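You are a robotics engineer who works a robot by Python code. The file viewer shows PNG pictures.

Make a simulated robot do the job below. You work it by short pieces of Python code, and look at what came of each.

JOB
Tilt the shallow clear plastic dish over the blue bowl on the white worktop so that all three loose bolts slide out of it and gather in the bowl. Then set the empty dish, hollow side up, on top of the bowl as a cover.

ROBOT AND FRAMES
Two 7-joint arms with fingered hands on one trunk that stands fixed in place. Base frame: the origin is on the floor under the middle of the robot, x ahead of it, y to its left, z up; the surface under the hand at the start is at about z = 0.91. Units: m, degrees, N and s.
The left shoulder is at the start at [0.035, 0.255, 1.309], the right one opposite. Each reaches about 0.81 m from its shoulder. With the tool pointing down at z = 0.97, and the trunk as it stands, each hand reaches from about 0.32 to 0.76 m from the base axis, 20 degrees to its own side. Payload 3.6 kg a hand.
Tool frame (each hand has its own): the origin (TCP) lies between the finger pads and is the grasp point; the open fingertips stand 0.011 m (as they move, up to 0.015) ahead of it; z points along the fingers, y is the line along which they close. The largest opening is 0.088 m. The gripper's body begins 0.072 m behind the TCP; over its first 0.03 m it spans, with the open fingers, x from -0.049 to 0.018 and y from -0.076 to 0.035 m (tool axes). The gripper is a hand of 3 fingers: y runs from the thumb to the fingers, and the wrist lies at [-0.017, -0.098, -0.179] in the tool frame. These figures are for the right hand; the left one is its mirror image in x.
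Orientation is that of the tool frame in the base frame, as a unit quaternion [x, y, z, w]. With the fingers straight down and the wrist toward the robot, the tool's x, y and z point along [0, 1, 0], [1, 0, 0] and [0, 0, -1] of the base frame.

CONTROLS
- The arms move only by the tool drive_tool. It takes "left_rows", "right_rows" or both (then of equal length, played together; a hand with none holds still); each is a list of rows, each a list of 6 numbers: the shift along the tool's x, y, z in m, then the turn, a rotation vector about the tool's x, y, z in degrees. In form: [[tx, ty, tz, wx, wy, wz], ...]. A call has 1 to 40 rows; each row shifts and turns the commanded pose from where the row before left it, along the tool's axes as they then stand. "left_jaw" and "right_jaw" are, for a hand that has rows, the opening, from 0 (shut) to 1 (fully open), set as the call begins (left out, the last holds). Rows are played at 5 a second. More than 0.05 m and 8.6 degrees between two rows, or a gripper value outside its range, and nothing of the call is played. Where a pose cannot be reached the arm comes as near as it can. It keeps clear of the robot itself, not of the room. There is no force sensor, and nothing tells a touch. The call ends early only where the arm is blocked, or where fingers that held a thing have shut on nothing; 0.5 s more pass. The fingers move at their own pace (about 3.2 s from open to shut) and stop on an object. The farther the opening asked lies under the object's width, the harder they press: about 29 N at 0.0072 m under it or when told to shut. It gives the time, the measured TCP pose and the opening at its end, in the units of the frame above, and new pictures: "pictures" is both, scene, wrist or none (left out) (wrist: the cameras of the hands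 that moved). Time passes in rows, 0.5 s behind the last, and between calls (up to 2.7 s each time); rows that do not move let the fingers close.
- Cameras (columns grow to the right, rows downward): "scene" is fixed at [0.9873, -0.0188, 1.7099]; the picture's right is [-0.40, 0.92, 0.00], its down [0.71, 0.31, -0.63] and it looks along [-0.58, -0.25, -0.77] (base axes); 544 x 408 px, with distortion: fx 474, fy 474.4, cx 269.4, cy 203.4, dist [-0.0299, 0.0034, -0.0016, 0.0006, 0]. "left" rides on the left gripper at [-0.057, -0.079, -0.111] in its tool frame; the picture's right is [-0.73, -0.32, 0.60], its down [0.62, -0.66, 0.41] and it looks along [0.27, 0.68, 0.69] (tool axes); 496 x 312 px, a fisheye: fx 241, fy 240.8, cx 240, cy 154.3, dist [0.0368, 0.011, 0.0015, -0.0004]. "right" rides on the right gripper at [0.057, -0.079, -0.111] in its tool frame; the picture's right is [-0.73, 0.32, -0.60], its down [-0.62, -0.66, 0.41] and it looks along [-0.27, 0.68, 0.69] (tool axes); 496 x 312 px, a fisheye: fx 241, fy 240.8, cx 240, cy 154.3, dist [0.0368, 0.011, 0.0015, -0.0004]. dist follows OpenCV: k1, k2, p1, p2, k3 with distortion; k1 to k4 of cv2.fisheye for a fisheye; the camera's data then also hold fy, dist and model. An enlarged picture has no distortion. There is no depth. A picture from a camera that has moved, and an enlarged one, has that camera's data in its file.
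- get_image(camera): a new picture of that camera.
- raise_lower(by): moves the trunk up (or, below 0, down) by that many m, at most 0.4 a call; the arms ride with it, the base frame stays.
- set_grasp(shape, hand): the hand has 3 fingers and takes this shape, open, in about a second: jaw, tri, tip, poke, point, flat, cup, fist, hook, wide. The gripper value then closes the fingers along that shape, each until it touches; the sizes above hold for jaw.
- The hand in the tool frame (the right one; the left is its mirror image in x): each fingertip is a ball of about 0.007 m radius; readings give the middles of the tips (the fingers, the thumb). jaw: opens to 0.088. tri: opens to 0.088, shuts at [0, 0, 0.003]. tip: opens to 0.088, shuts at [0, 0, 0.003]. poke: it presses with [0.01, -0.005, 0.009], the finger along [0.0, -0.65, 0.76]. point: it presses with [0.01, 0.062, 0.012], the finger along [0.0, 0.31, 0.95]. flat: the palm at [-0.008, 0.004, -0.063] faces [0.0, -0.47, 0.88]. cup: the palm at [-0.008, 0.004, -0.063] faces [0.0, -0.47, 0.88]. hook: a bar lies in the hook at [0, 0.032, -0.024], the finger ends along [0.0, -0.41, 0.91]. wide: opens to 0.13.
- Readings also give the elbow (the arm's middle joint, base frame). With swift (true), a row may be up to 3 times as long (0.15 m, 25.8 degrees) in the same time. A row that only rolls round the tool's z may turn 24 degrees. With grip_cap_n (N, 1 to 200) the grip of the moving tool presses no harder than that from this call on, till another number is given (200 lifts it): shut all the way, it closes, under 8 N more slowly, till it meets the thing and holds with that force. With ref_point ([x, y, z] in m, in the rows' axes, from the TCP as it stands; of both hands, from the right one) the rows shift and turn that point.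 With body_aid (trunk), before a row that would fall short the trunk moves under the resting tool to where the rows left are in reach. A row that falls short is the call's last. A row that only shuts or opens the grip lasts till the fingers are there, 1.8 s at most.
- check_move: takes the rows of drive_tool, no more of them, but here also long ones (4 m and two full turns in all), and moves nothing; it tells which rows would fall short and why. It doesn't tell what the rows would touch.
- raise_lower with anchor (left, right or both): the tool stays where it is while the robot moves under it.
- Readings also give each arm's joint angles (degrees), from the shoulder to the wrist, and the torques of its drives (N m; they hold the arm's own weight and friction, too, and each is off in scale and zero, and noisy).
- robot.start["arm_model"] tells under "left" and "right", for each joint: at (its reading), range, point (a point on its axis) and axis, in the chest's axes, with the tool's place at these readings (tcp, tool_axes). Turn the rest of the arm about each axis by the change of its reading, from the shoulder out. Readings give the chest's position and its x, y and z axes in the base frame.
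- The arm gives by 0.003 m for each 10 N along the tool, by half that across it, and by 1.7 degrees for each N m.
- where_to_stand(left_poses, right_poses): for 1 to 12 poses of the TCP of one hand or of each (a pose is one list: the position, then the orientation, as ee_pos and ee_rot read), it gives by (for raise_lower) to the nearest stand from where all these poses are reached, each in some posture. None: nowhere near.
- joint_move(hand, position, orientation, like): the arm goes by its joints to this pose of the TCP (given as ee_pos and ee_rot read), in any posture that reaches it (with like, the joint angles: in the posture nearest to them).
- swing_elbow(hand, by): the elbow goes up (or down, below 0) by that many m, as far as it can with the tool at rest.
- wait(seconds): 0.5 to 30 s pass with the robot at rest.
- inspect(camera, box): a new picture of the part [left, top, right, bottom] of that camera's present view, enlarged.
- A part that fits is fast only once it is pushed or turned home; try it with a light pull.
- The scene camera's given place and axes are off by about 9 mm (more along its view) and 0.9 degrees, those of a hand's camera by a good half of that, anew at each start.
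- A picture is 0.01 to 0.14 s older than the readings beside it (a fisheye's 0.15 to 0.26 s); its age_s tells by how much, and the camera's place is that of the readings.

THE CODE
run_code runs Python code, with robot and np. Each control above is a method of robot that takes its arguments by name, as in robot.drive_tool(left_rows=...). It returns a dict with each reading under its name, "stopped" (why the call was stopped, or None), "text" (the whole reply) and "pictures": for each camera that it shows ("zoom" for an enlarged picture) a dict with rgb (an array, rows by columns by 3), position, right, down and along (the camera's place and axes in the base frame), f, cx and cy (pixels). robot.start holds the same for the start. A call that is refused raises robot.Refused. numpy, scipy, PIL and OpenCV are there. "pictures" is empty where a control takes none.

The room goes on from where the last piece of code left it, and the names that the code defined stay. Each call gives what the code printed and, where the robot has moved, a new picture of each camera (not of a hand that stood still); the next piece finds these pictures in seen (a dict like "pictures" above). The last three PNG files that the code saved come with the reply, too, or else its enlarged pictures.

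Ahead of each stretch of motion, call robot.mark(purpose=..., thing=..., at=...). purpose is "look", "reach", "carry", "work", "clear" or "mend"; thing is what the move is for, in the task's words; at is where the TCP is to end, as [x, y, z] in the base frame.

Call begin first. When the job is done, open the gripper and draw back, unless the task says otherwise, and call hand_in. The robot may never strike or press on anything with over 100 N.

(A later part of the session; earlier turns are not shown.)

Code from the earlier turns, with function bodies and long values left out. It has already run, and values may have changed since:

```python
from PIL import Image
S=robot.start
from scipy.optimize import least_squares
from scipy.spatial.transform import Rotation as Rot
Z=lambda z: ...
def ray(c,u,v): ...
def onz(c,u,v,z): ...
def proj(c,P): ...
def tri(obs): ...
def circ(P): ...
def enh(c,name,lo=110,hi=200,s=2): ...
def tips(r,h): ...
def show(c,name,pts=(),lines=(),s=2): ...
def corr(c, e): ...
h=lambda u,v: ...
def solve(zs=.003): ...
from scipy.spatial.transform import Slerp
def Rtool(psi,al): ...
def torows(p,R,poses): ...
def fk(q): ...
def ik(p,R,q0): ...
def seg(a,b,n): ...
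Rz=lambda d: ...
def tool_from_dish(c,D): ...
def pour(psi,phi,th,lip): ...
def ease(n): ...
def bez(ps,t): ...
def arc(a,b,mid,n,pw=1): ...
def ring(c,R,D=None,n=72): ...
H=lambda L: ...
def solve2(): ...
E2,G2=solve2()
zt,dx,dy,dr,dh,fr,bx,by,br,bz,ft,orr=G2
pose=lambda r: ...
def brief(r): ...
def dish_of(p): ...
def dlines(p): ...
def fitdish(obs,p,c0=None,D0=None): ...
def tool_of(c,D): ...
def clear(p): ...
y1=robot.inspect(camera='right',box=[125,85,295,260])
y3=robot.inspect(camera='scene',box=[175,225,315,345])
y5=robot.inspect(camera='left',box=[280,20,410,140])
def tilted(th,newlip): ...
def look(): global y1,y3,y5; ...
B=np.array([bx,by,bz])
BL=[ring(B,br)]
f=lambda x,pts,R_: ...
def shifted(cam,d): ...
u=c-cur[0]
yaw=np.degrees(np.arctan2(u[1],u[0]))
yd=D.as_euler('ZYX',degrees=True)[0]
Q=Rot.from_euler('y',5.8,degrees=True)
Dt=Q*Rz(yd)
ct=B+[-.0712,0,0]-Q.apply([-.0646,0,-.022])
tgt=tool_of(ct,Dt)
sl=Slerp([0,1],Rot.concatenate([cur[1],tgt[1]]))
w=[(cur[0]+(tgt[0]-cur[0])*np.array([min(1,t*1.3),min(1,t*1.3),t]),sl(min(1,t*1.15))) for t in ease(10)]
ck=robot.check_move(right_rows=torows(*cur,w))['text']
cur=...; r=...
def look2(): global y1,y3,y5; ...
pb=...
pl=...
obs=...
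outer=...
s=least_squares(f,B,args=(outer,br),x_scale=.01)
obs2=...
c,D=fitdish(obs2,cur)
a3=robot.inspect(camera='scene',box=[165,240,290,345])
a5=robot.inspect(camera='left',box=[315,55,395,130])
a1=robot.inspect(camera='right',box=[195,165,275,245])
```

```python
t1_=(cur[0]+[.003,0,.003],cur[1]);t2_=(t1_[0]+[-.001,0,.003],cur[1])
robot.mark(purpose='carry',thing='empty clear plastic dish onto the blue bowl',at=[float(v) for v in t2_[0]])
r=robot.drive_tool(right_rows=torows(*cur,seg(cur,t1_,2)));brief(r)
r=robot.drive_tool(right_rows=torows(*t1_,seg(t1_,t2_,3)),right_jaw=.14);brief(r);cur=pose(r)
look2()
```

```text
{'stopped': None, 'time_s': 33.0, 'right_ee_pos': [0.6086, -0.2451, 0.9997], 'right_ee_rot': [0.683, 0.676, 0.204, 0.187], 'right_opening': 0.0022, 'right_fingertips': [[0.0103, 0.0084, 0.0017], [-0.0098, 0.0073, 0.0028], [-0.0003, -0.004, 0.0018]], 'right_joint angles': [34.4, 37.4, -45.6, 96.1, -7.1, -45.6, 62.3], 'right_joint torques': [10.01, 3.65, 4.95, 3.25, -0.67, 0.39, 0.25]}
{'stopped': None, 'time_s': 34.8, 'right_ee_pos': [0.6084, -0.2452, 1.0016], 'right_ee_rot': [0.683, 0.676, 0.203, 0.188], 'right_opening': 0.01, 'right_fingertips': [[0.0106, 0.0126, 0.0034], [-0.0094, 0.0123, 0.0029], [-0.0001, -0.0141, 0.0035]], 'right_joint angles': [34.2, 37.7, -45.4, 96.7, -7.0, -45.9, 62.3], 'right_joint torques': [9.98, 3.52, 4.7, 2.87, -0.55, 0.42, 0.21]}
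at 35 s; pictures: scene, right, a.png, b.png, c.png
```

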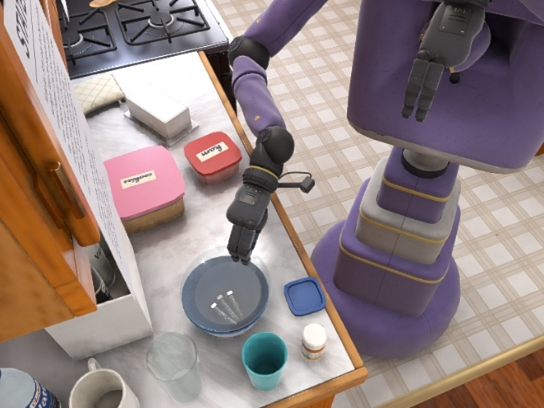

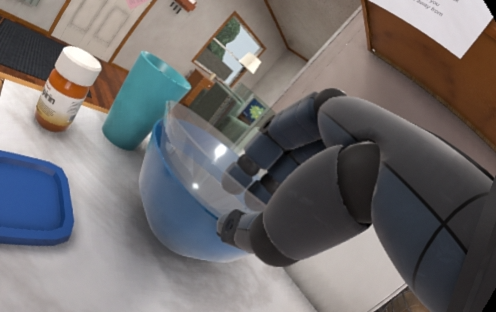

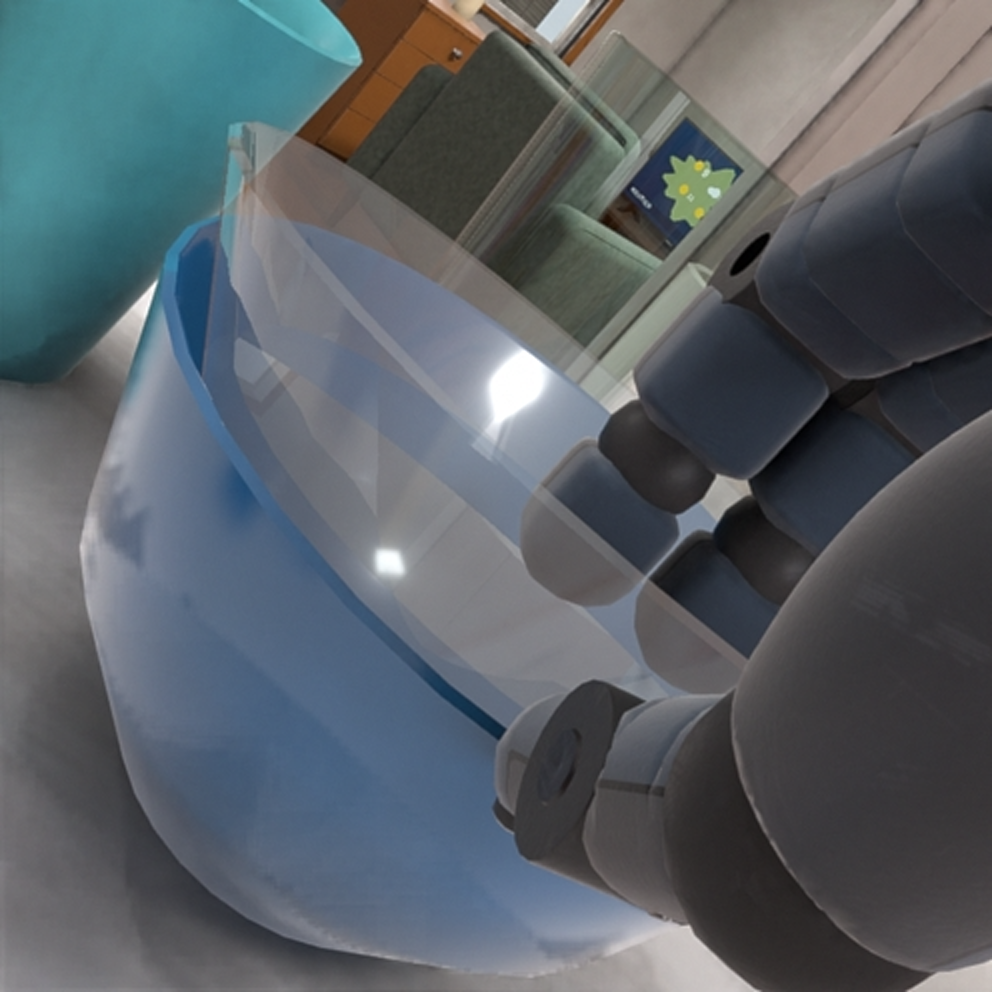

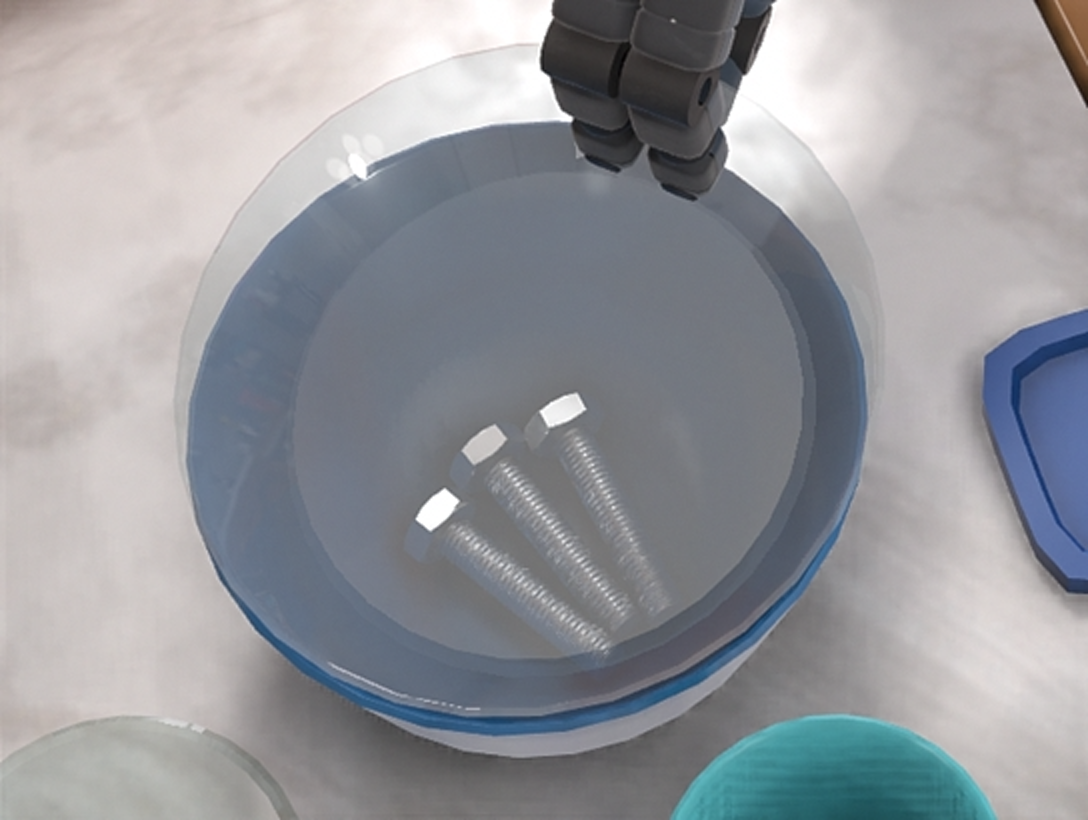

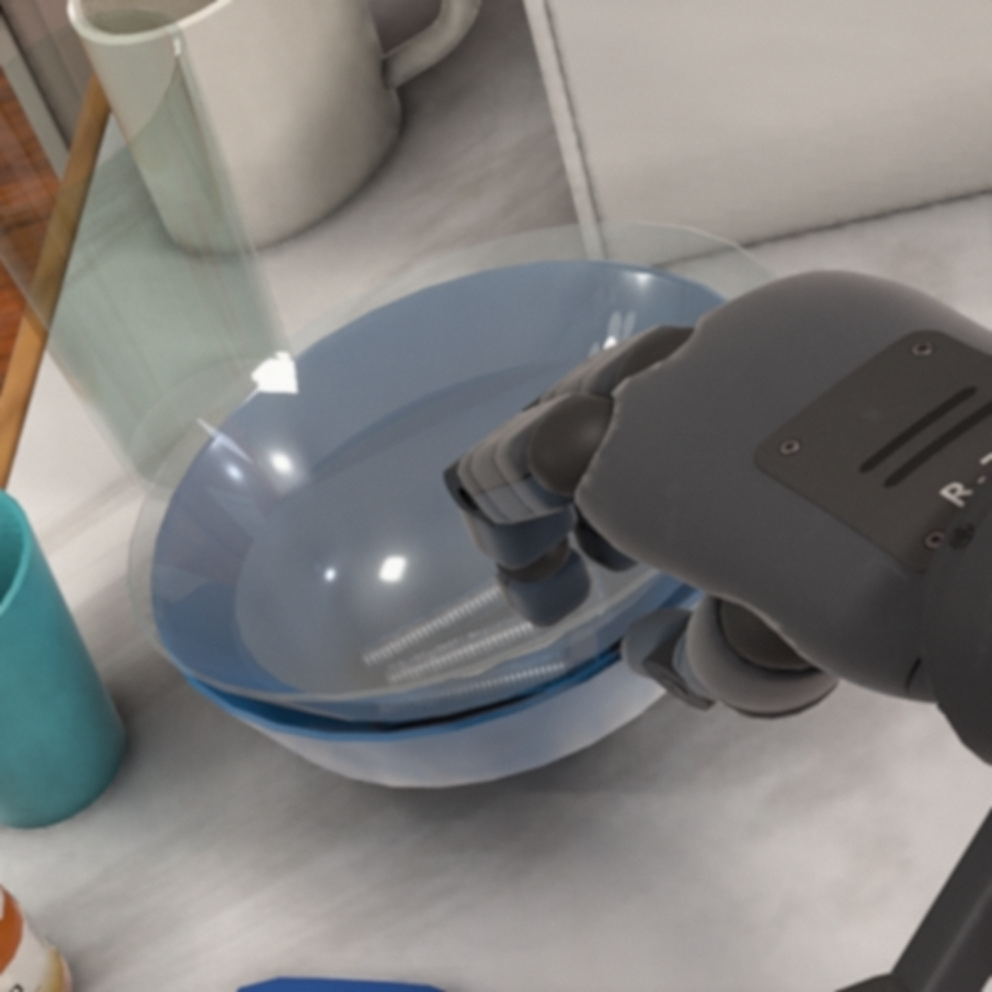

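```python
obs=[('rim',0,Z(y3),H([(174,400),(195,290),(245,205),(330,118),(430,68),(535,43),(790,135),(850,215),(886,325),(875,420),(835,530),(750,628),(660,686),(530,718),(420,708),(310,660),(222,570)])),
('floor',0,Z(y3),H([(292,430),(325,300),(415,213),(555,171),(745,235),(803,385),(770,525),(660,630),(530,660),(400,622),(320,530)])),
('rim',2,Z(y5),H([(127,565),(150,480),(300,333),(450,252),(560,226),(650,221),(735,243),(775,275),(190,675),(310,700),(450,683),(560,640)]))]
c,D=fitdish(obs,cur);print(c-B,'near',c+D.apply([-dr,0,0])-B,'far',c+D.apply([dr,0,0])-B,tips(r,'right')-B)
LL=[ring(c,dr,D)]+BL
show(corr(Z(y3),E2[0]),'a.png',[],LL);show(corr(Z(y5),E2[2]),'b.png',tips(r,'right'),LL);show(corr(Z(y1),E2[1]),'c.png',tips(r,'right'),LL)
```

```text
rms 0.7 centre [ 0.6788 -0.2469  1.0037] normal [ 0.1197 -0.0227  0.9925] tilt 7.0 level AL 51.0 roll 0.0
lowest 0.967 centre in tool [-0.0014  0.0608  0.0356]
tips radial,z [[0.0589, -0.0053], [0.0588, -0.0051], [0.0784, -0.0221]]
[-0.004   0.0003  0.0174] near [-0.081  -0.      0.0267] far [0.073  0.0006 0.0081] [[-0.0619  0.0125  0.0194]
 [-0.0625 -0.0075  0.0192]
 [-0.0845  0.0022  0.0049]]
at 35 s; pictures: a.png, b.png, c.png
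```

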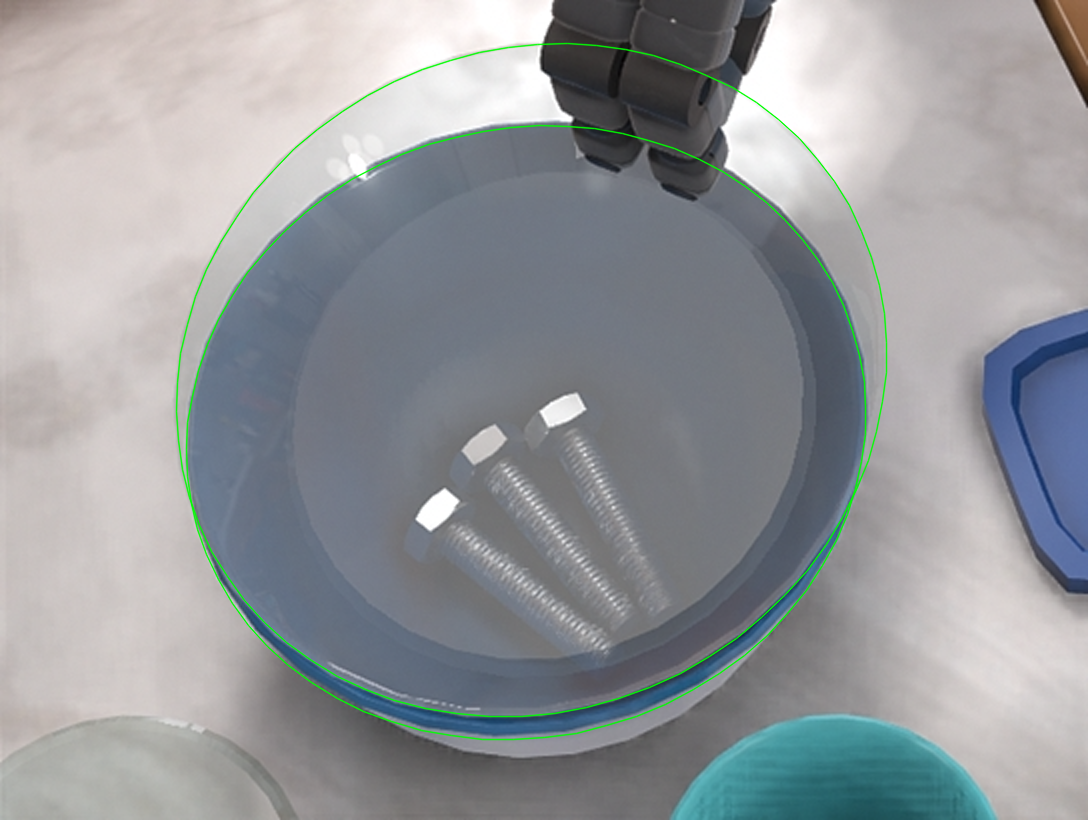

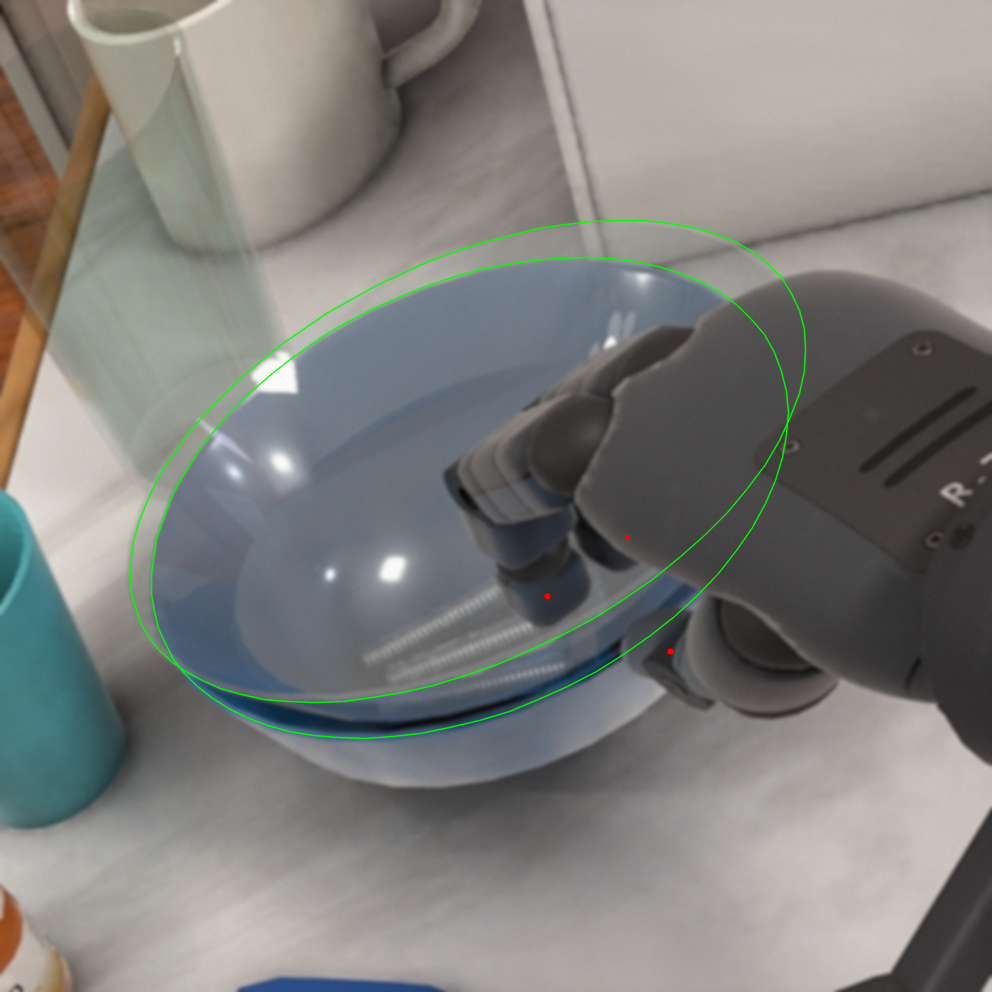

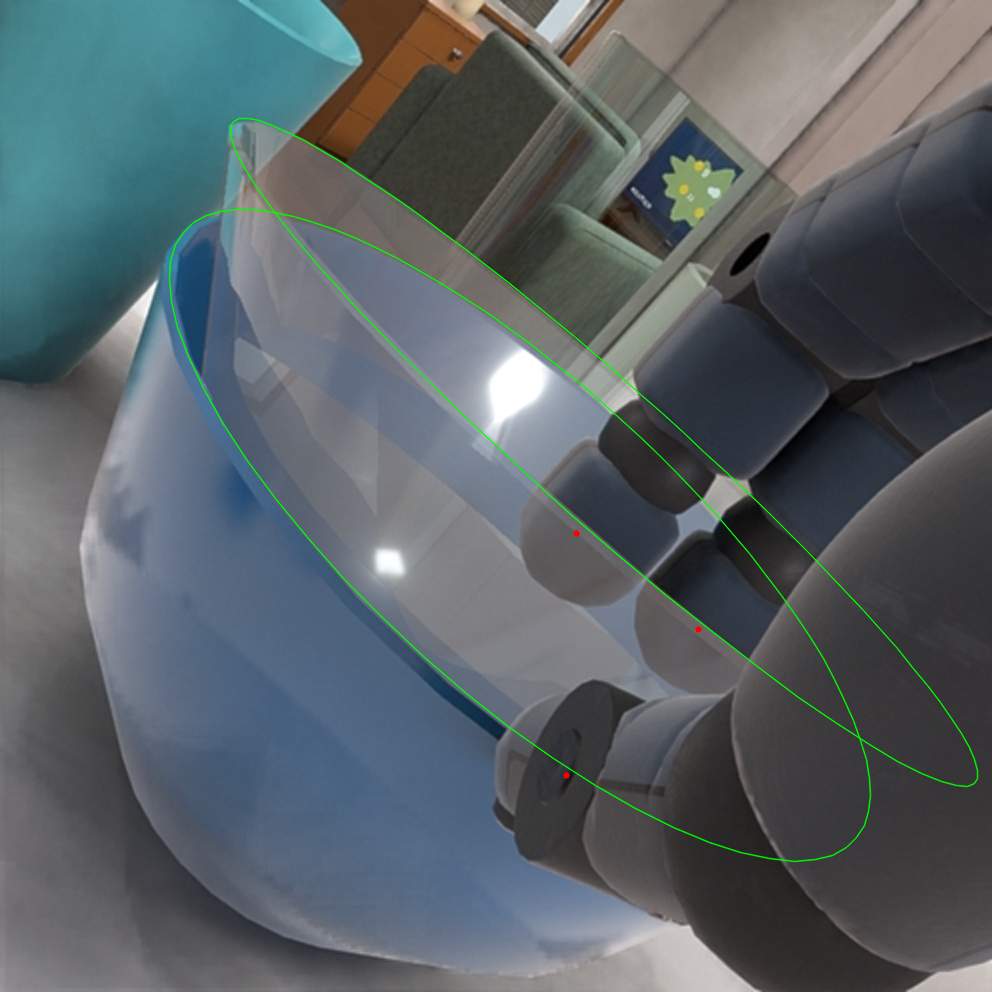

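```python
robot.mark(purpose='mend',thing='empty clear plastic dish: seat it level on the blue bowl',at=[.609,-.245,.999])
r=robot.drive_tool(right_rows=[[-.0005,.0005,-.0032,0,0,0]]*2)
r=robot.drive_tool(right_rows=[[0]*6],right_jaw=0);brief(r);cur=pose(r)
look2()
show(corr(Z(y3),E2[0]),'a.png',[],LL);show(corr(Z(y5),E2[2]),'b.png',tips(r,'right'),LL);show(corr(Z(y1),E2[1]),'c.png',tips(r,'right'),LL)
```

```text
{'stopped': None, 'time_s': 36.4, 'right_ee_pos': [0.6059, -0.2469, 1.0068], 'right_ee_rot': [0.683, 0.676, 0.202, 0.188], 'right_opening': 0.0, 'right_fingertips': [[0.0106, 0.0071, 0.0032], [-0.0091, 0.007, 0.003], [-0.0003, -0.0059, 0.0021]], 'right_joint angles': [34.3, 38.5, -45.2, 98.2, -6.1, -46.8, 61.9], 'right_joint torques': [10.16, 3.23, 4.38, 3.03, -0.56, 0.4, 0.2]}
at 36 s; pictures: scene, right, a.png, b.png, c.png
```

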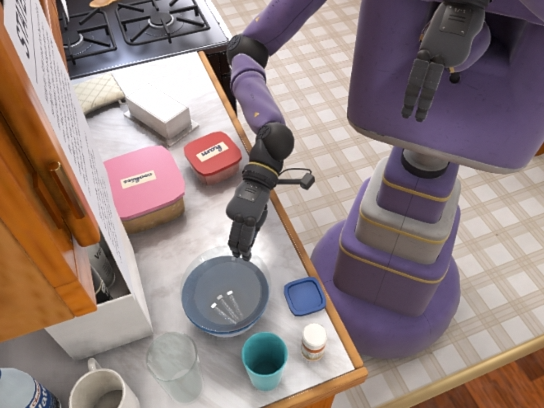

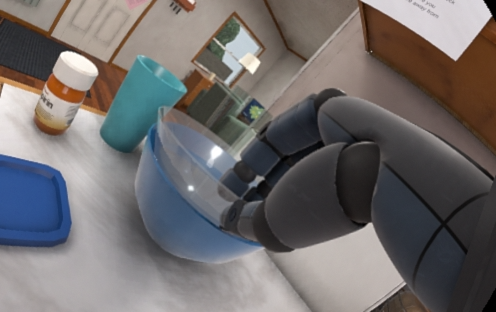

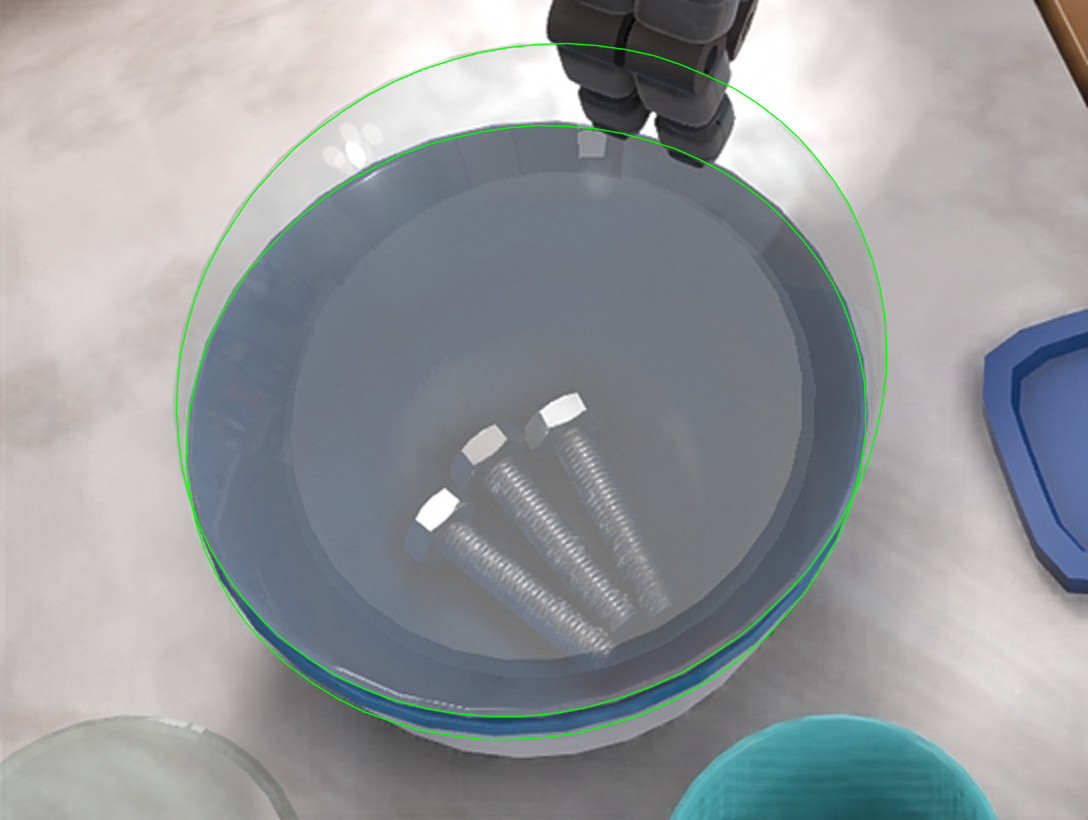

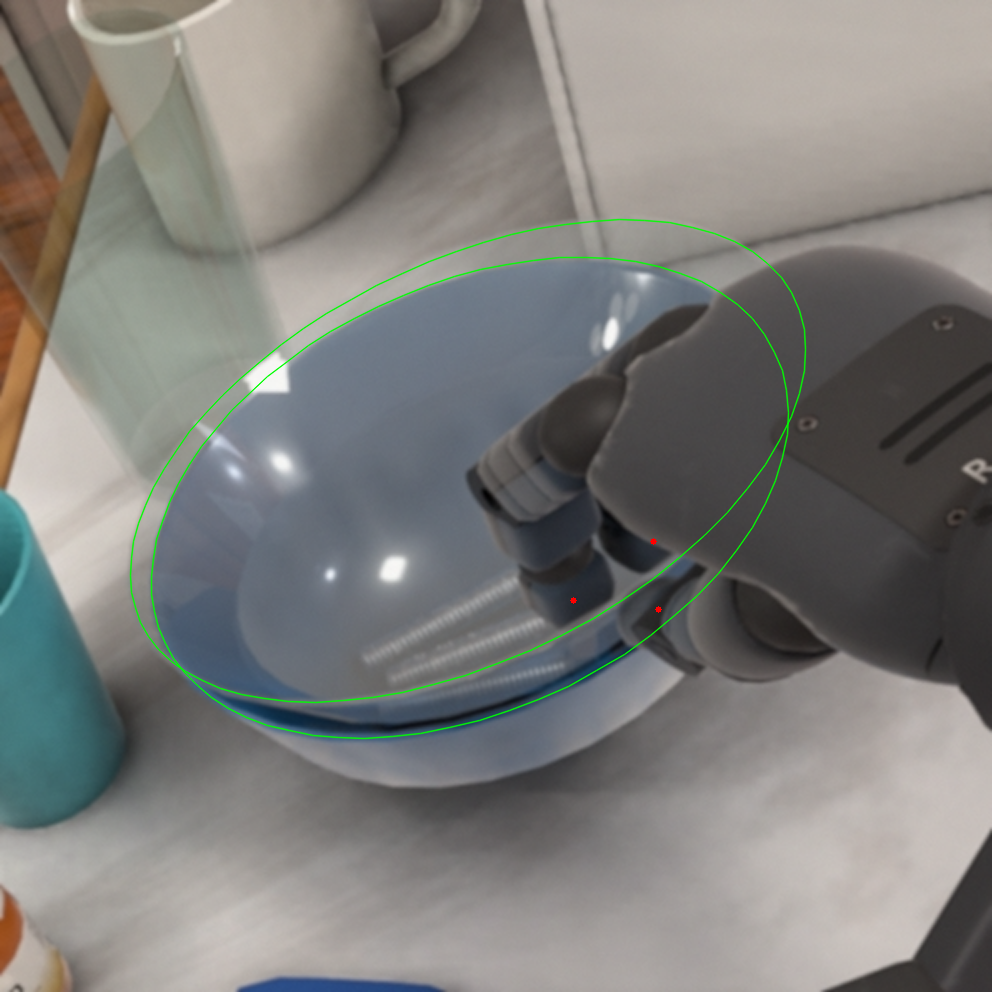

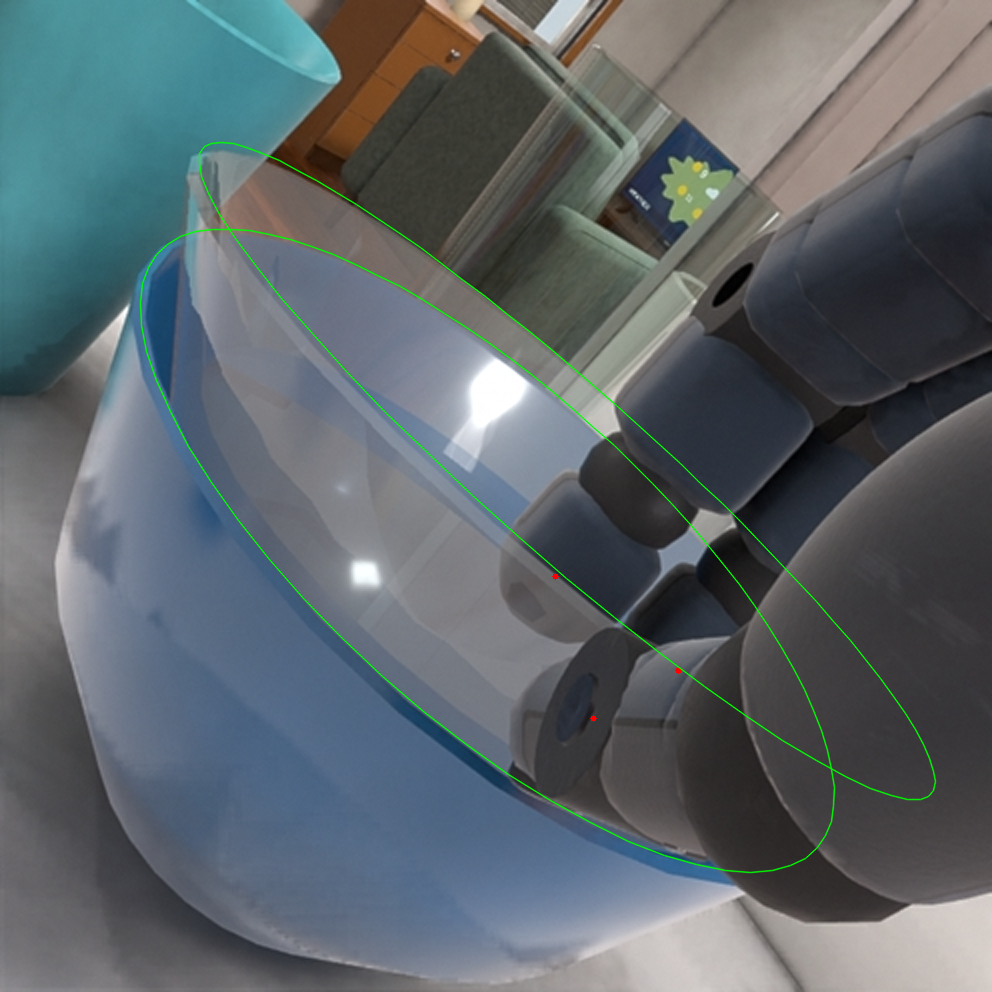

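```python
Tc=cur[1].inv().apply(c-cur[0]);TD=cur[1].inv()*D
n=D.apply([0,0,1]);n[1]*=.6;n/=np.linalg.norm(n);axv=np.cross(n,[0,0,1]);Q=Rot.from_rotvec(axv/np.linalg.norm(axv)*np.arccos(n[2]))
t=tool_of(B+[-.0003,0,.018],Q*D);tgt=(t[0],Rot.from_euler('y',-1,degrees=True)*t[1]);print(tgt[0]-cur[0])
w=arc(cur,tgt,[],5,.7)
r=robot.drive_tool(right_rows=torows(*cur,w));brief(r);cur=pose(r)
LL=[ring(B+[-.0003,0,.0175],dr)]+BL
look2()
show(corr(Z(y3),E2[0]),'a.png',[],LL);show(corr(Z(y5),E2[2]),'b.png',tips(r,'right'),LL);show(corr(Z(y1),E2[1]),'c.png',tips(r,'right'),LL)
```

```text
[ 0.0039 -0.0003 -0.0082]
{'stopped': None, 'time_s': 37.9, 'right_ee_pos': [0.6086, -0.2466, 0.999], 'right_ee_rot': [0.666, 0.663, 0.244, 0.237], 'right_opening': 0.0, 'right_fingertips': [[0.0106, 0.0071, 0.0032], [-0.0091, 0.007, 0.003], [0.0, -0.005, 0.0008]], 'right_joint angles': [28.4, 35.3, -41.3, 95.8, -21.8, -39.9, 68.5], 'right_joint torques': [9.82, 2.72, 4.46, 3.68, -0.56, 0.41, 0.21]}
at 38 s; pictures: scene, right, a.png, b.png, c.png
```

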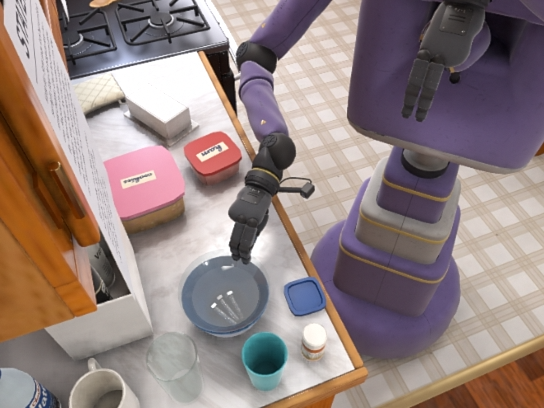

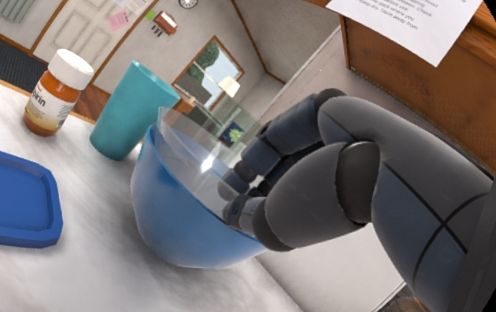

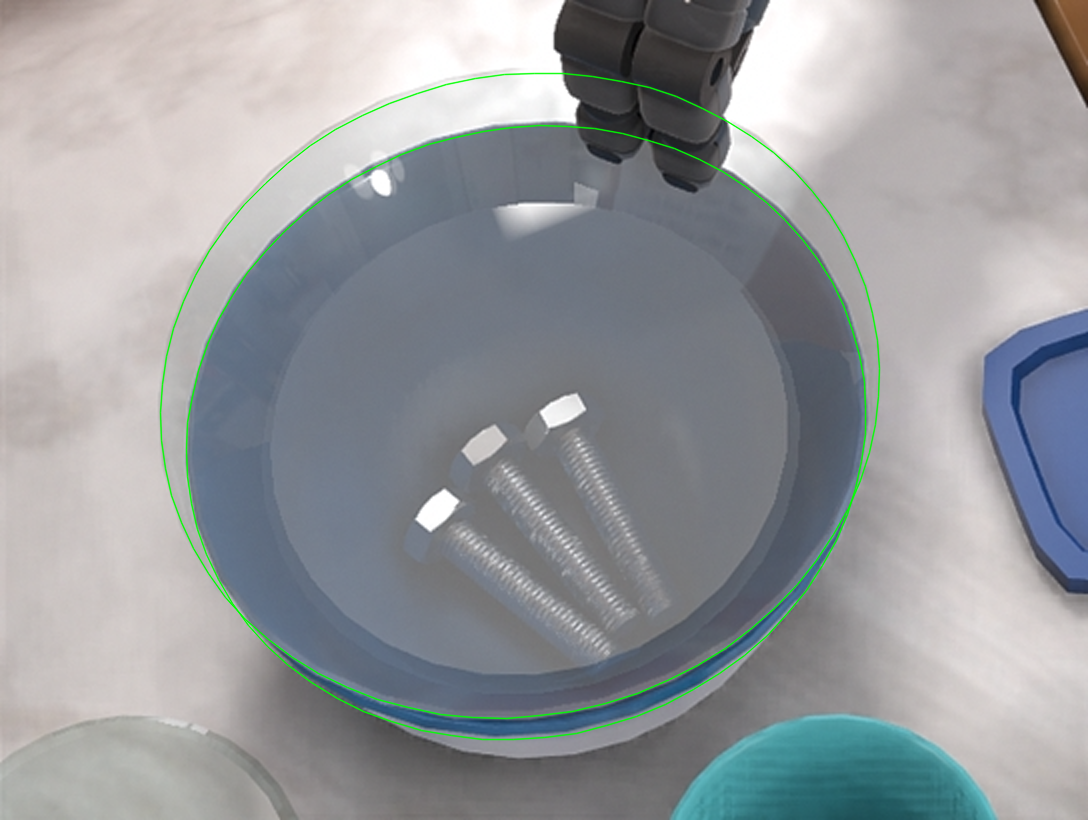

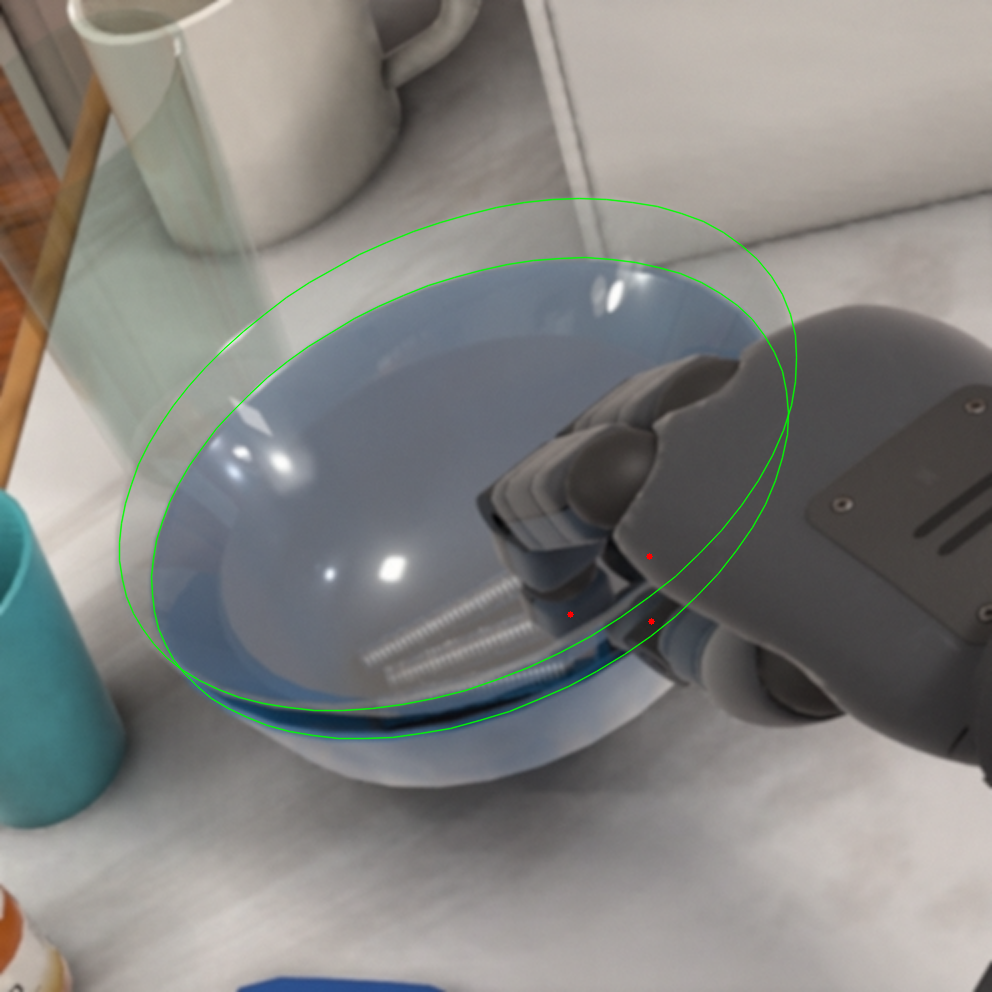

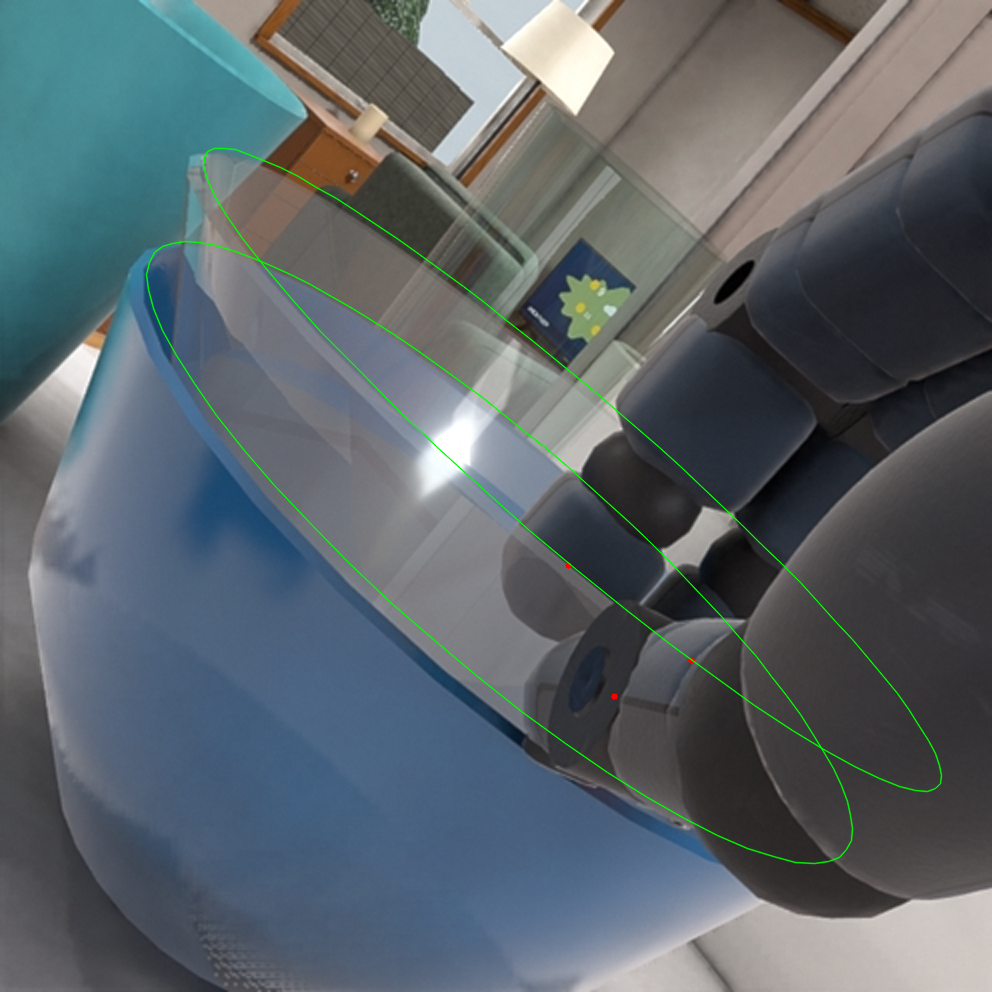

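```python
t1_=(cur[0]+[-.002,0,.003],cur[1]);end=(cur[0]+[-.085,0,.13],cur[1])
robot.mark(purpose='clear',thing='clear plastic dish',at=[float(v) for v in end[0]])
r=robot.drive_tool(right_rows=[[0]*6]+torows(*cur,seg(cur,t1_,2)),right_jaw=.16);brief(r)
if r['stopped'] is None:
    r=robot.drive_tool(right_rows=torows(*t1_,arc(t1_,end,[],9)),right_jaw=.6);brief(r)
cur=pose(r)
y3=robot.inspect(camera='scene',box=[165,240,290,345]);y5=robot.inspect(camera='left',box=[305,45,400,135])
show(corr(Z(y3),E2[0]),'a.png',[],LL[:1]);show(corr(Z(y5),E2[2]),'b.png',[],LL[:1])
now=robot.get_image(camera='scene')['pictures']['scene']['rgb']
Image.fromarray(np.hstack([S['pictures']['scene']['rgb'],now])).save('c.png')
```

```text
{'stopped': None, 'time_s': 39.5, 'right_ee_pos': [0.6064, -0.2466, 1.0027], 'right_ee_rot': [0.666, 0.663, 0.246, 0.237], 'right_opening': 0.015, 'right_fingertips': [[0.0104, 0.0136, 0.0031], [-0.0093, 0.0145, 0.0037], [-0.0007, -0.0156, 0.0018]], 'right_joint angles': [28.4, 35.5, -41.2, 96.5, -21.5, -40.2, 68.2], 'right_joint torques': [9.65, 3.59, 4.12, 3.5, -0.42, 0.29, 0.14]}
{'stopped': None, 'time_s': 41.7, 'right_ee_pos': [0.5242, -0.2462, 1.1299], 'right_ee_rot': [0.666, 0.663, 0.246, 0.237], 'right_opening': 0.0501, 'right_fingertips': [[0.0098, 0.0343, 0.0042], [-0.0105, 0.0343, 0.0032], [-0.0004, -0.0339, 0.0023]], 'right_joint angles': [30.1, 49.6, -38.6, 128.8, -5.4, -64.0, 62.4], 'right_joint torques': [8.29, 4.27, 4.73, 1.92, -0.57, 0.4, 0.14]}
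at 42 s; pictures: scene, right, a.png, b.png, c.png
```

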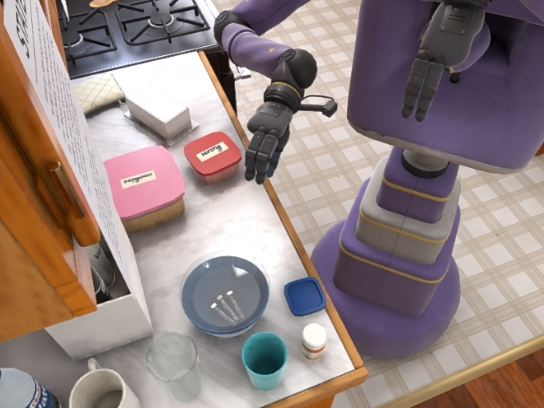

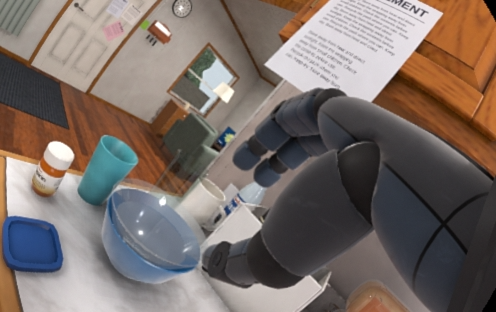

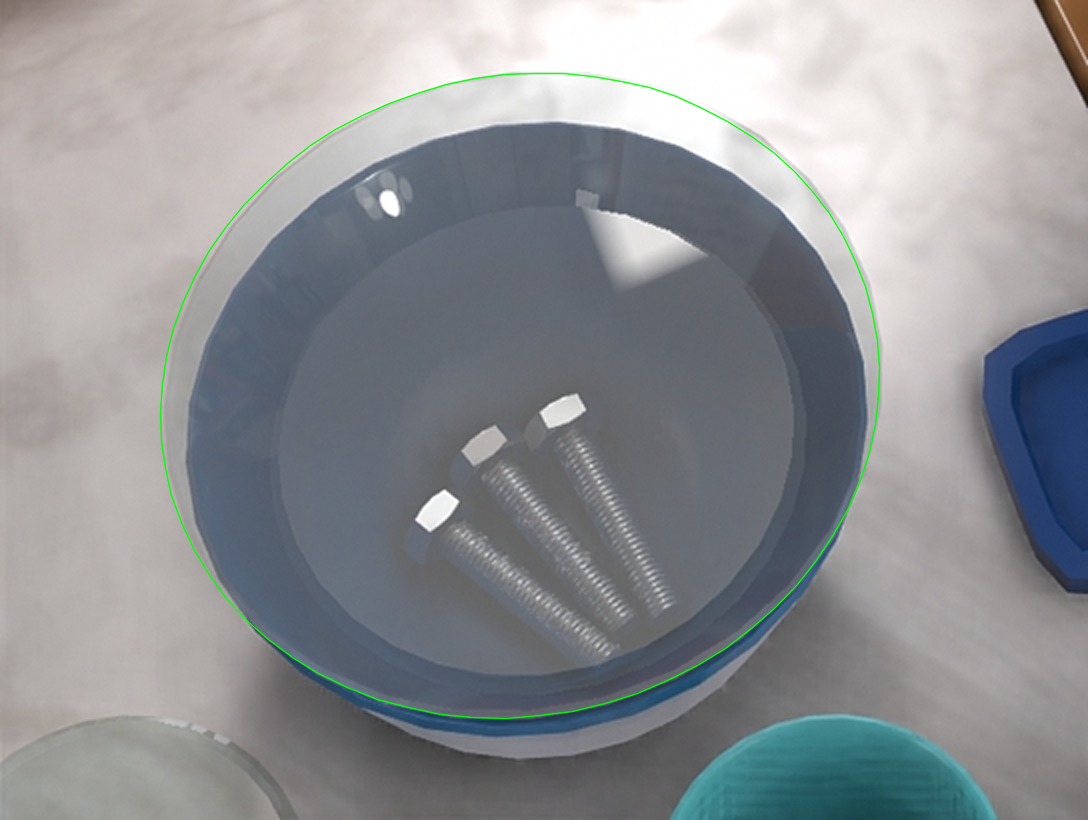

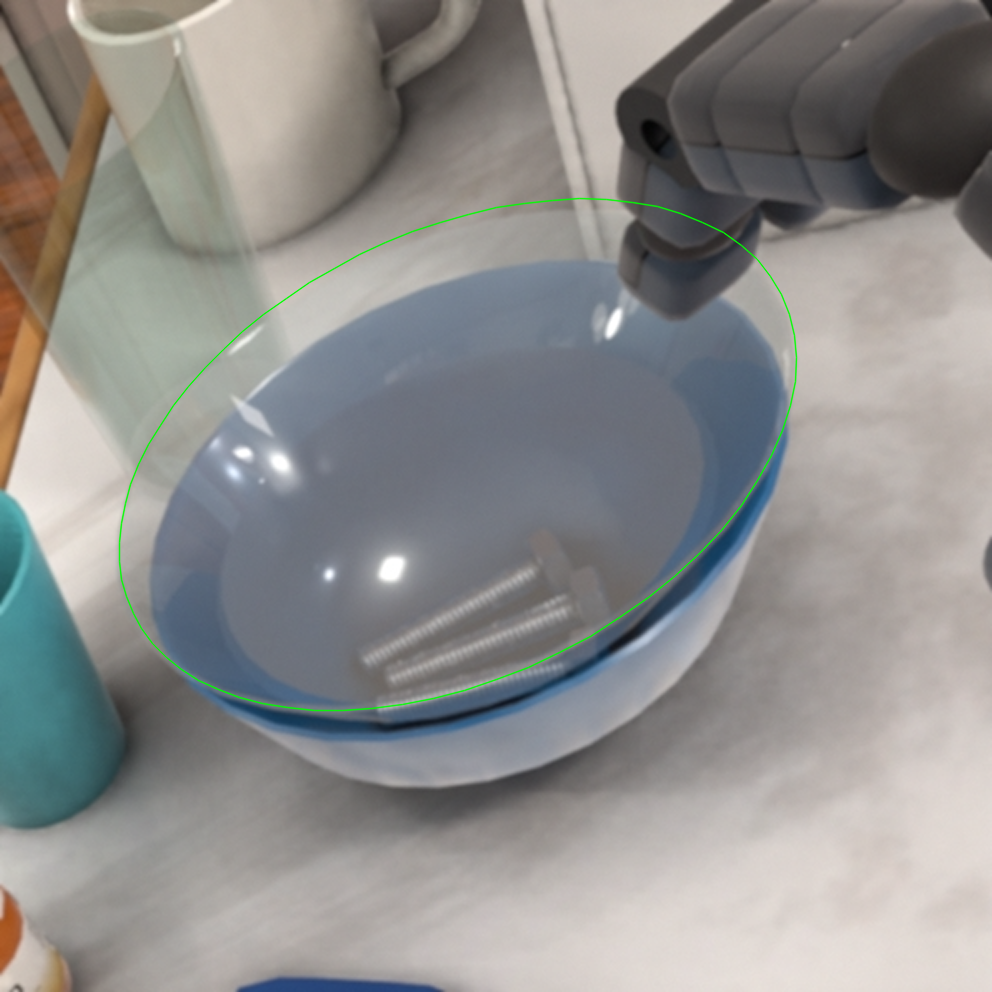

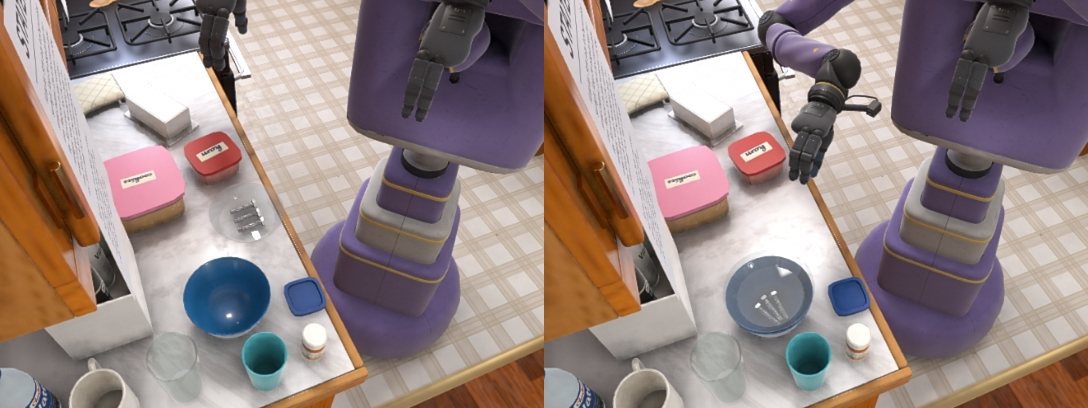

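Request:
hand_in()

```text
Handed in.
```

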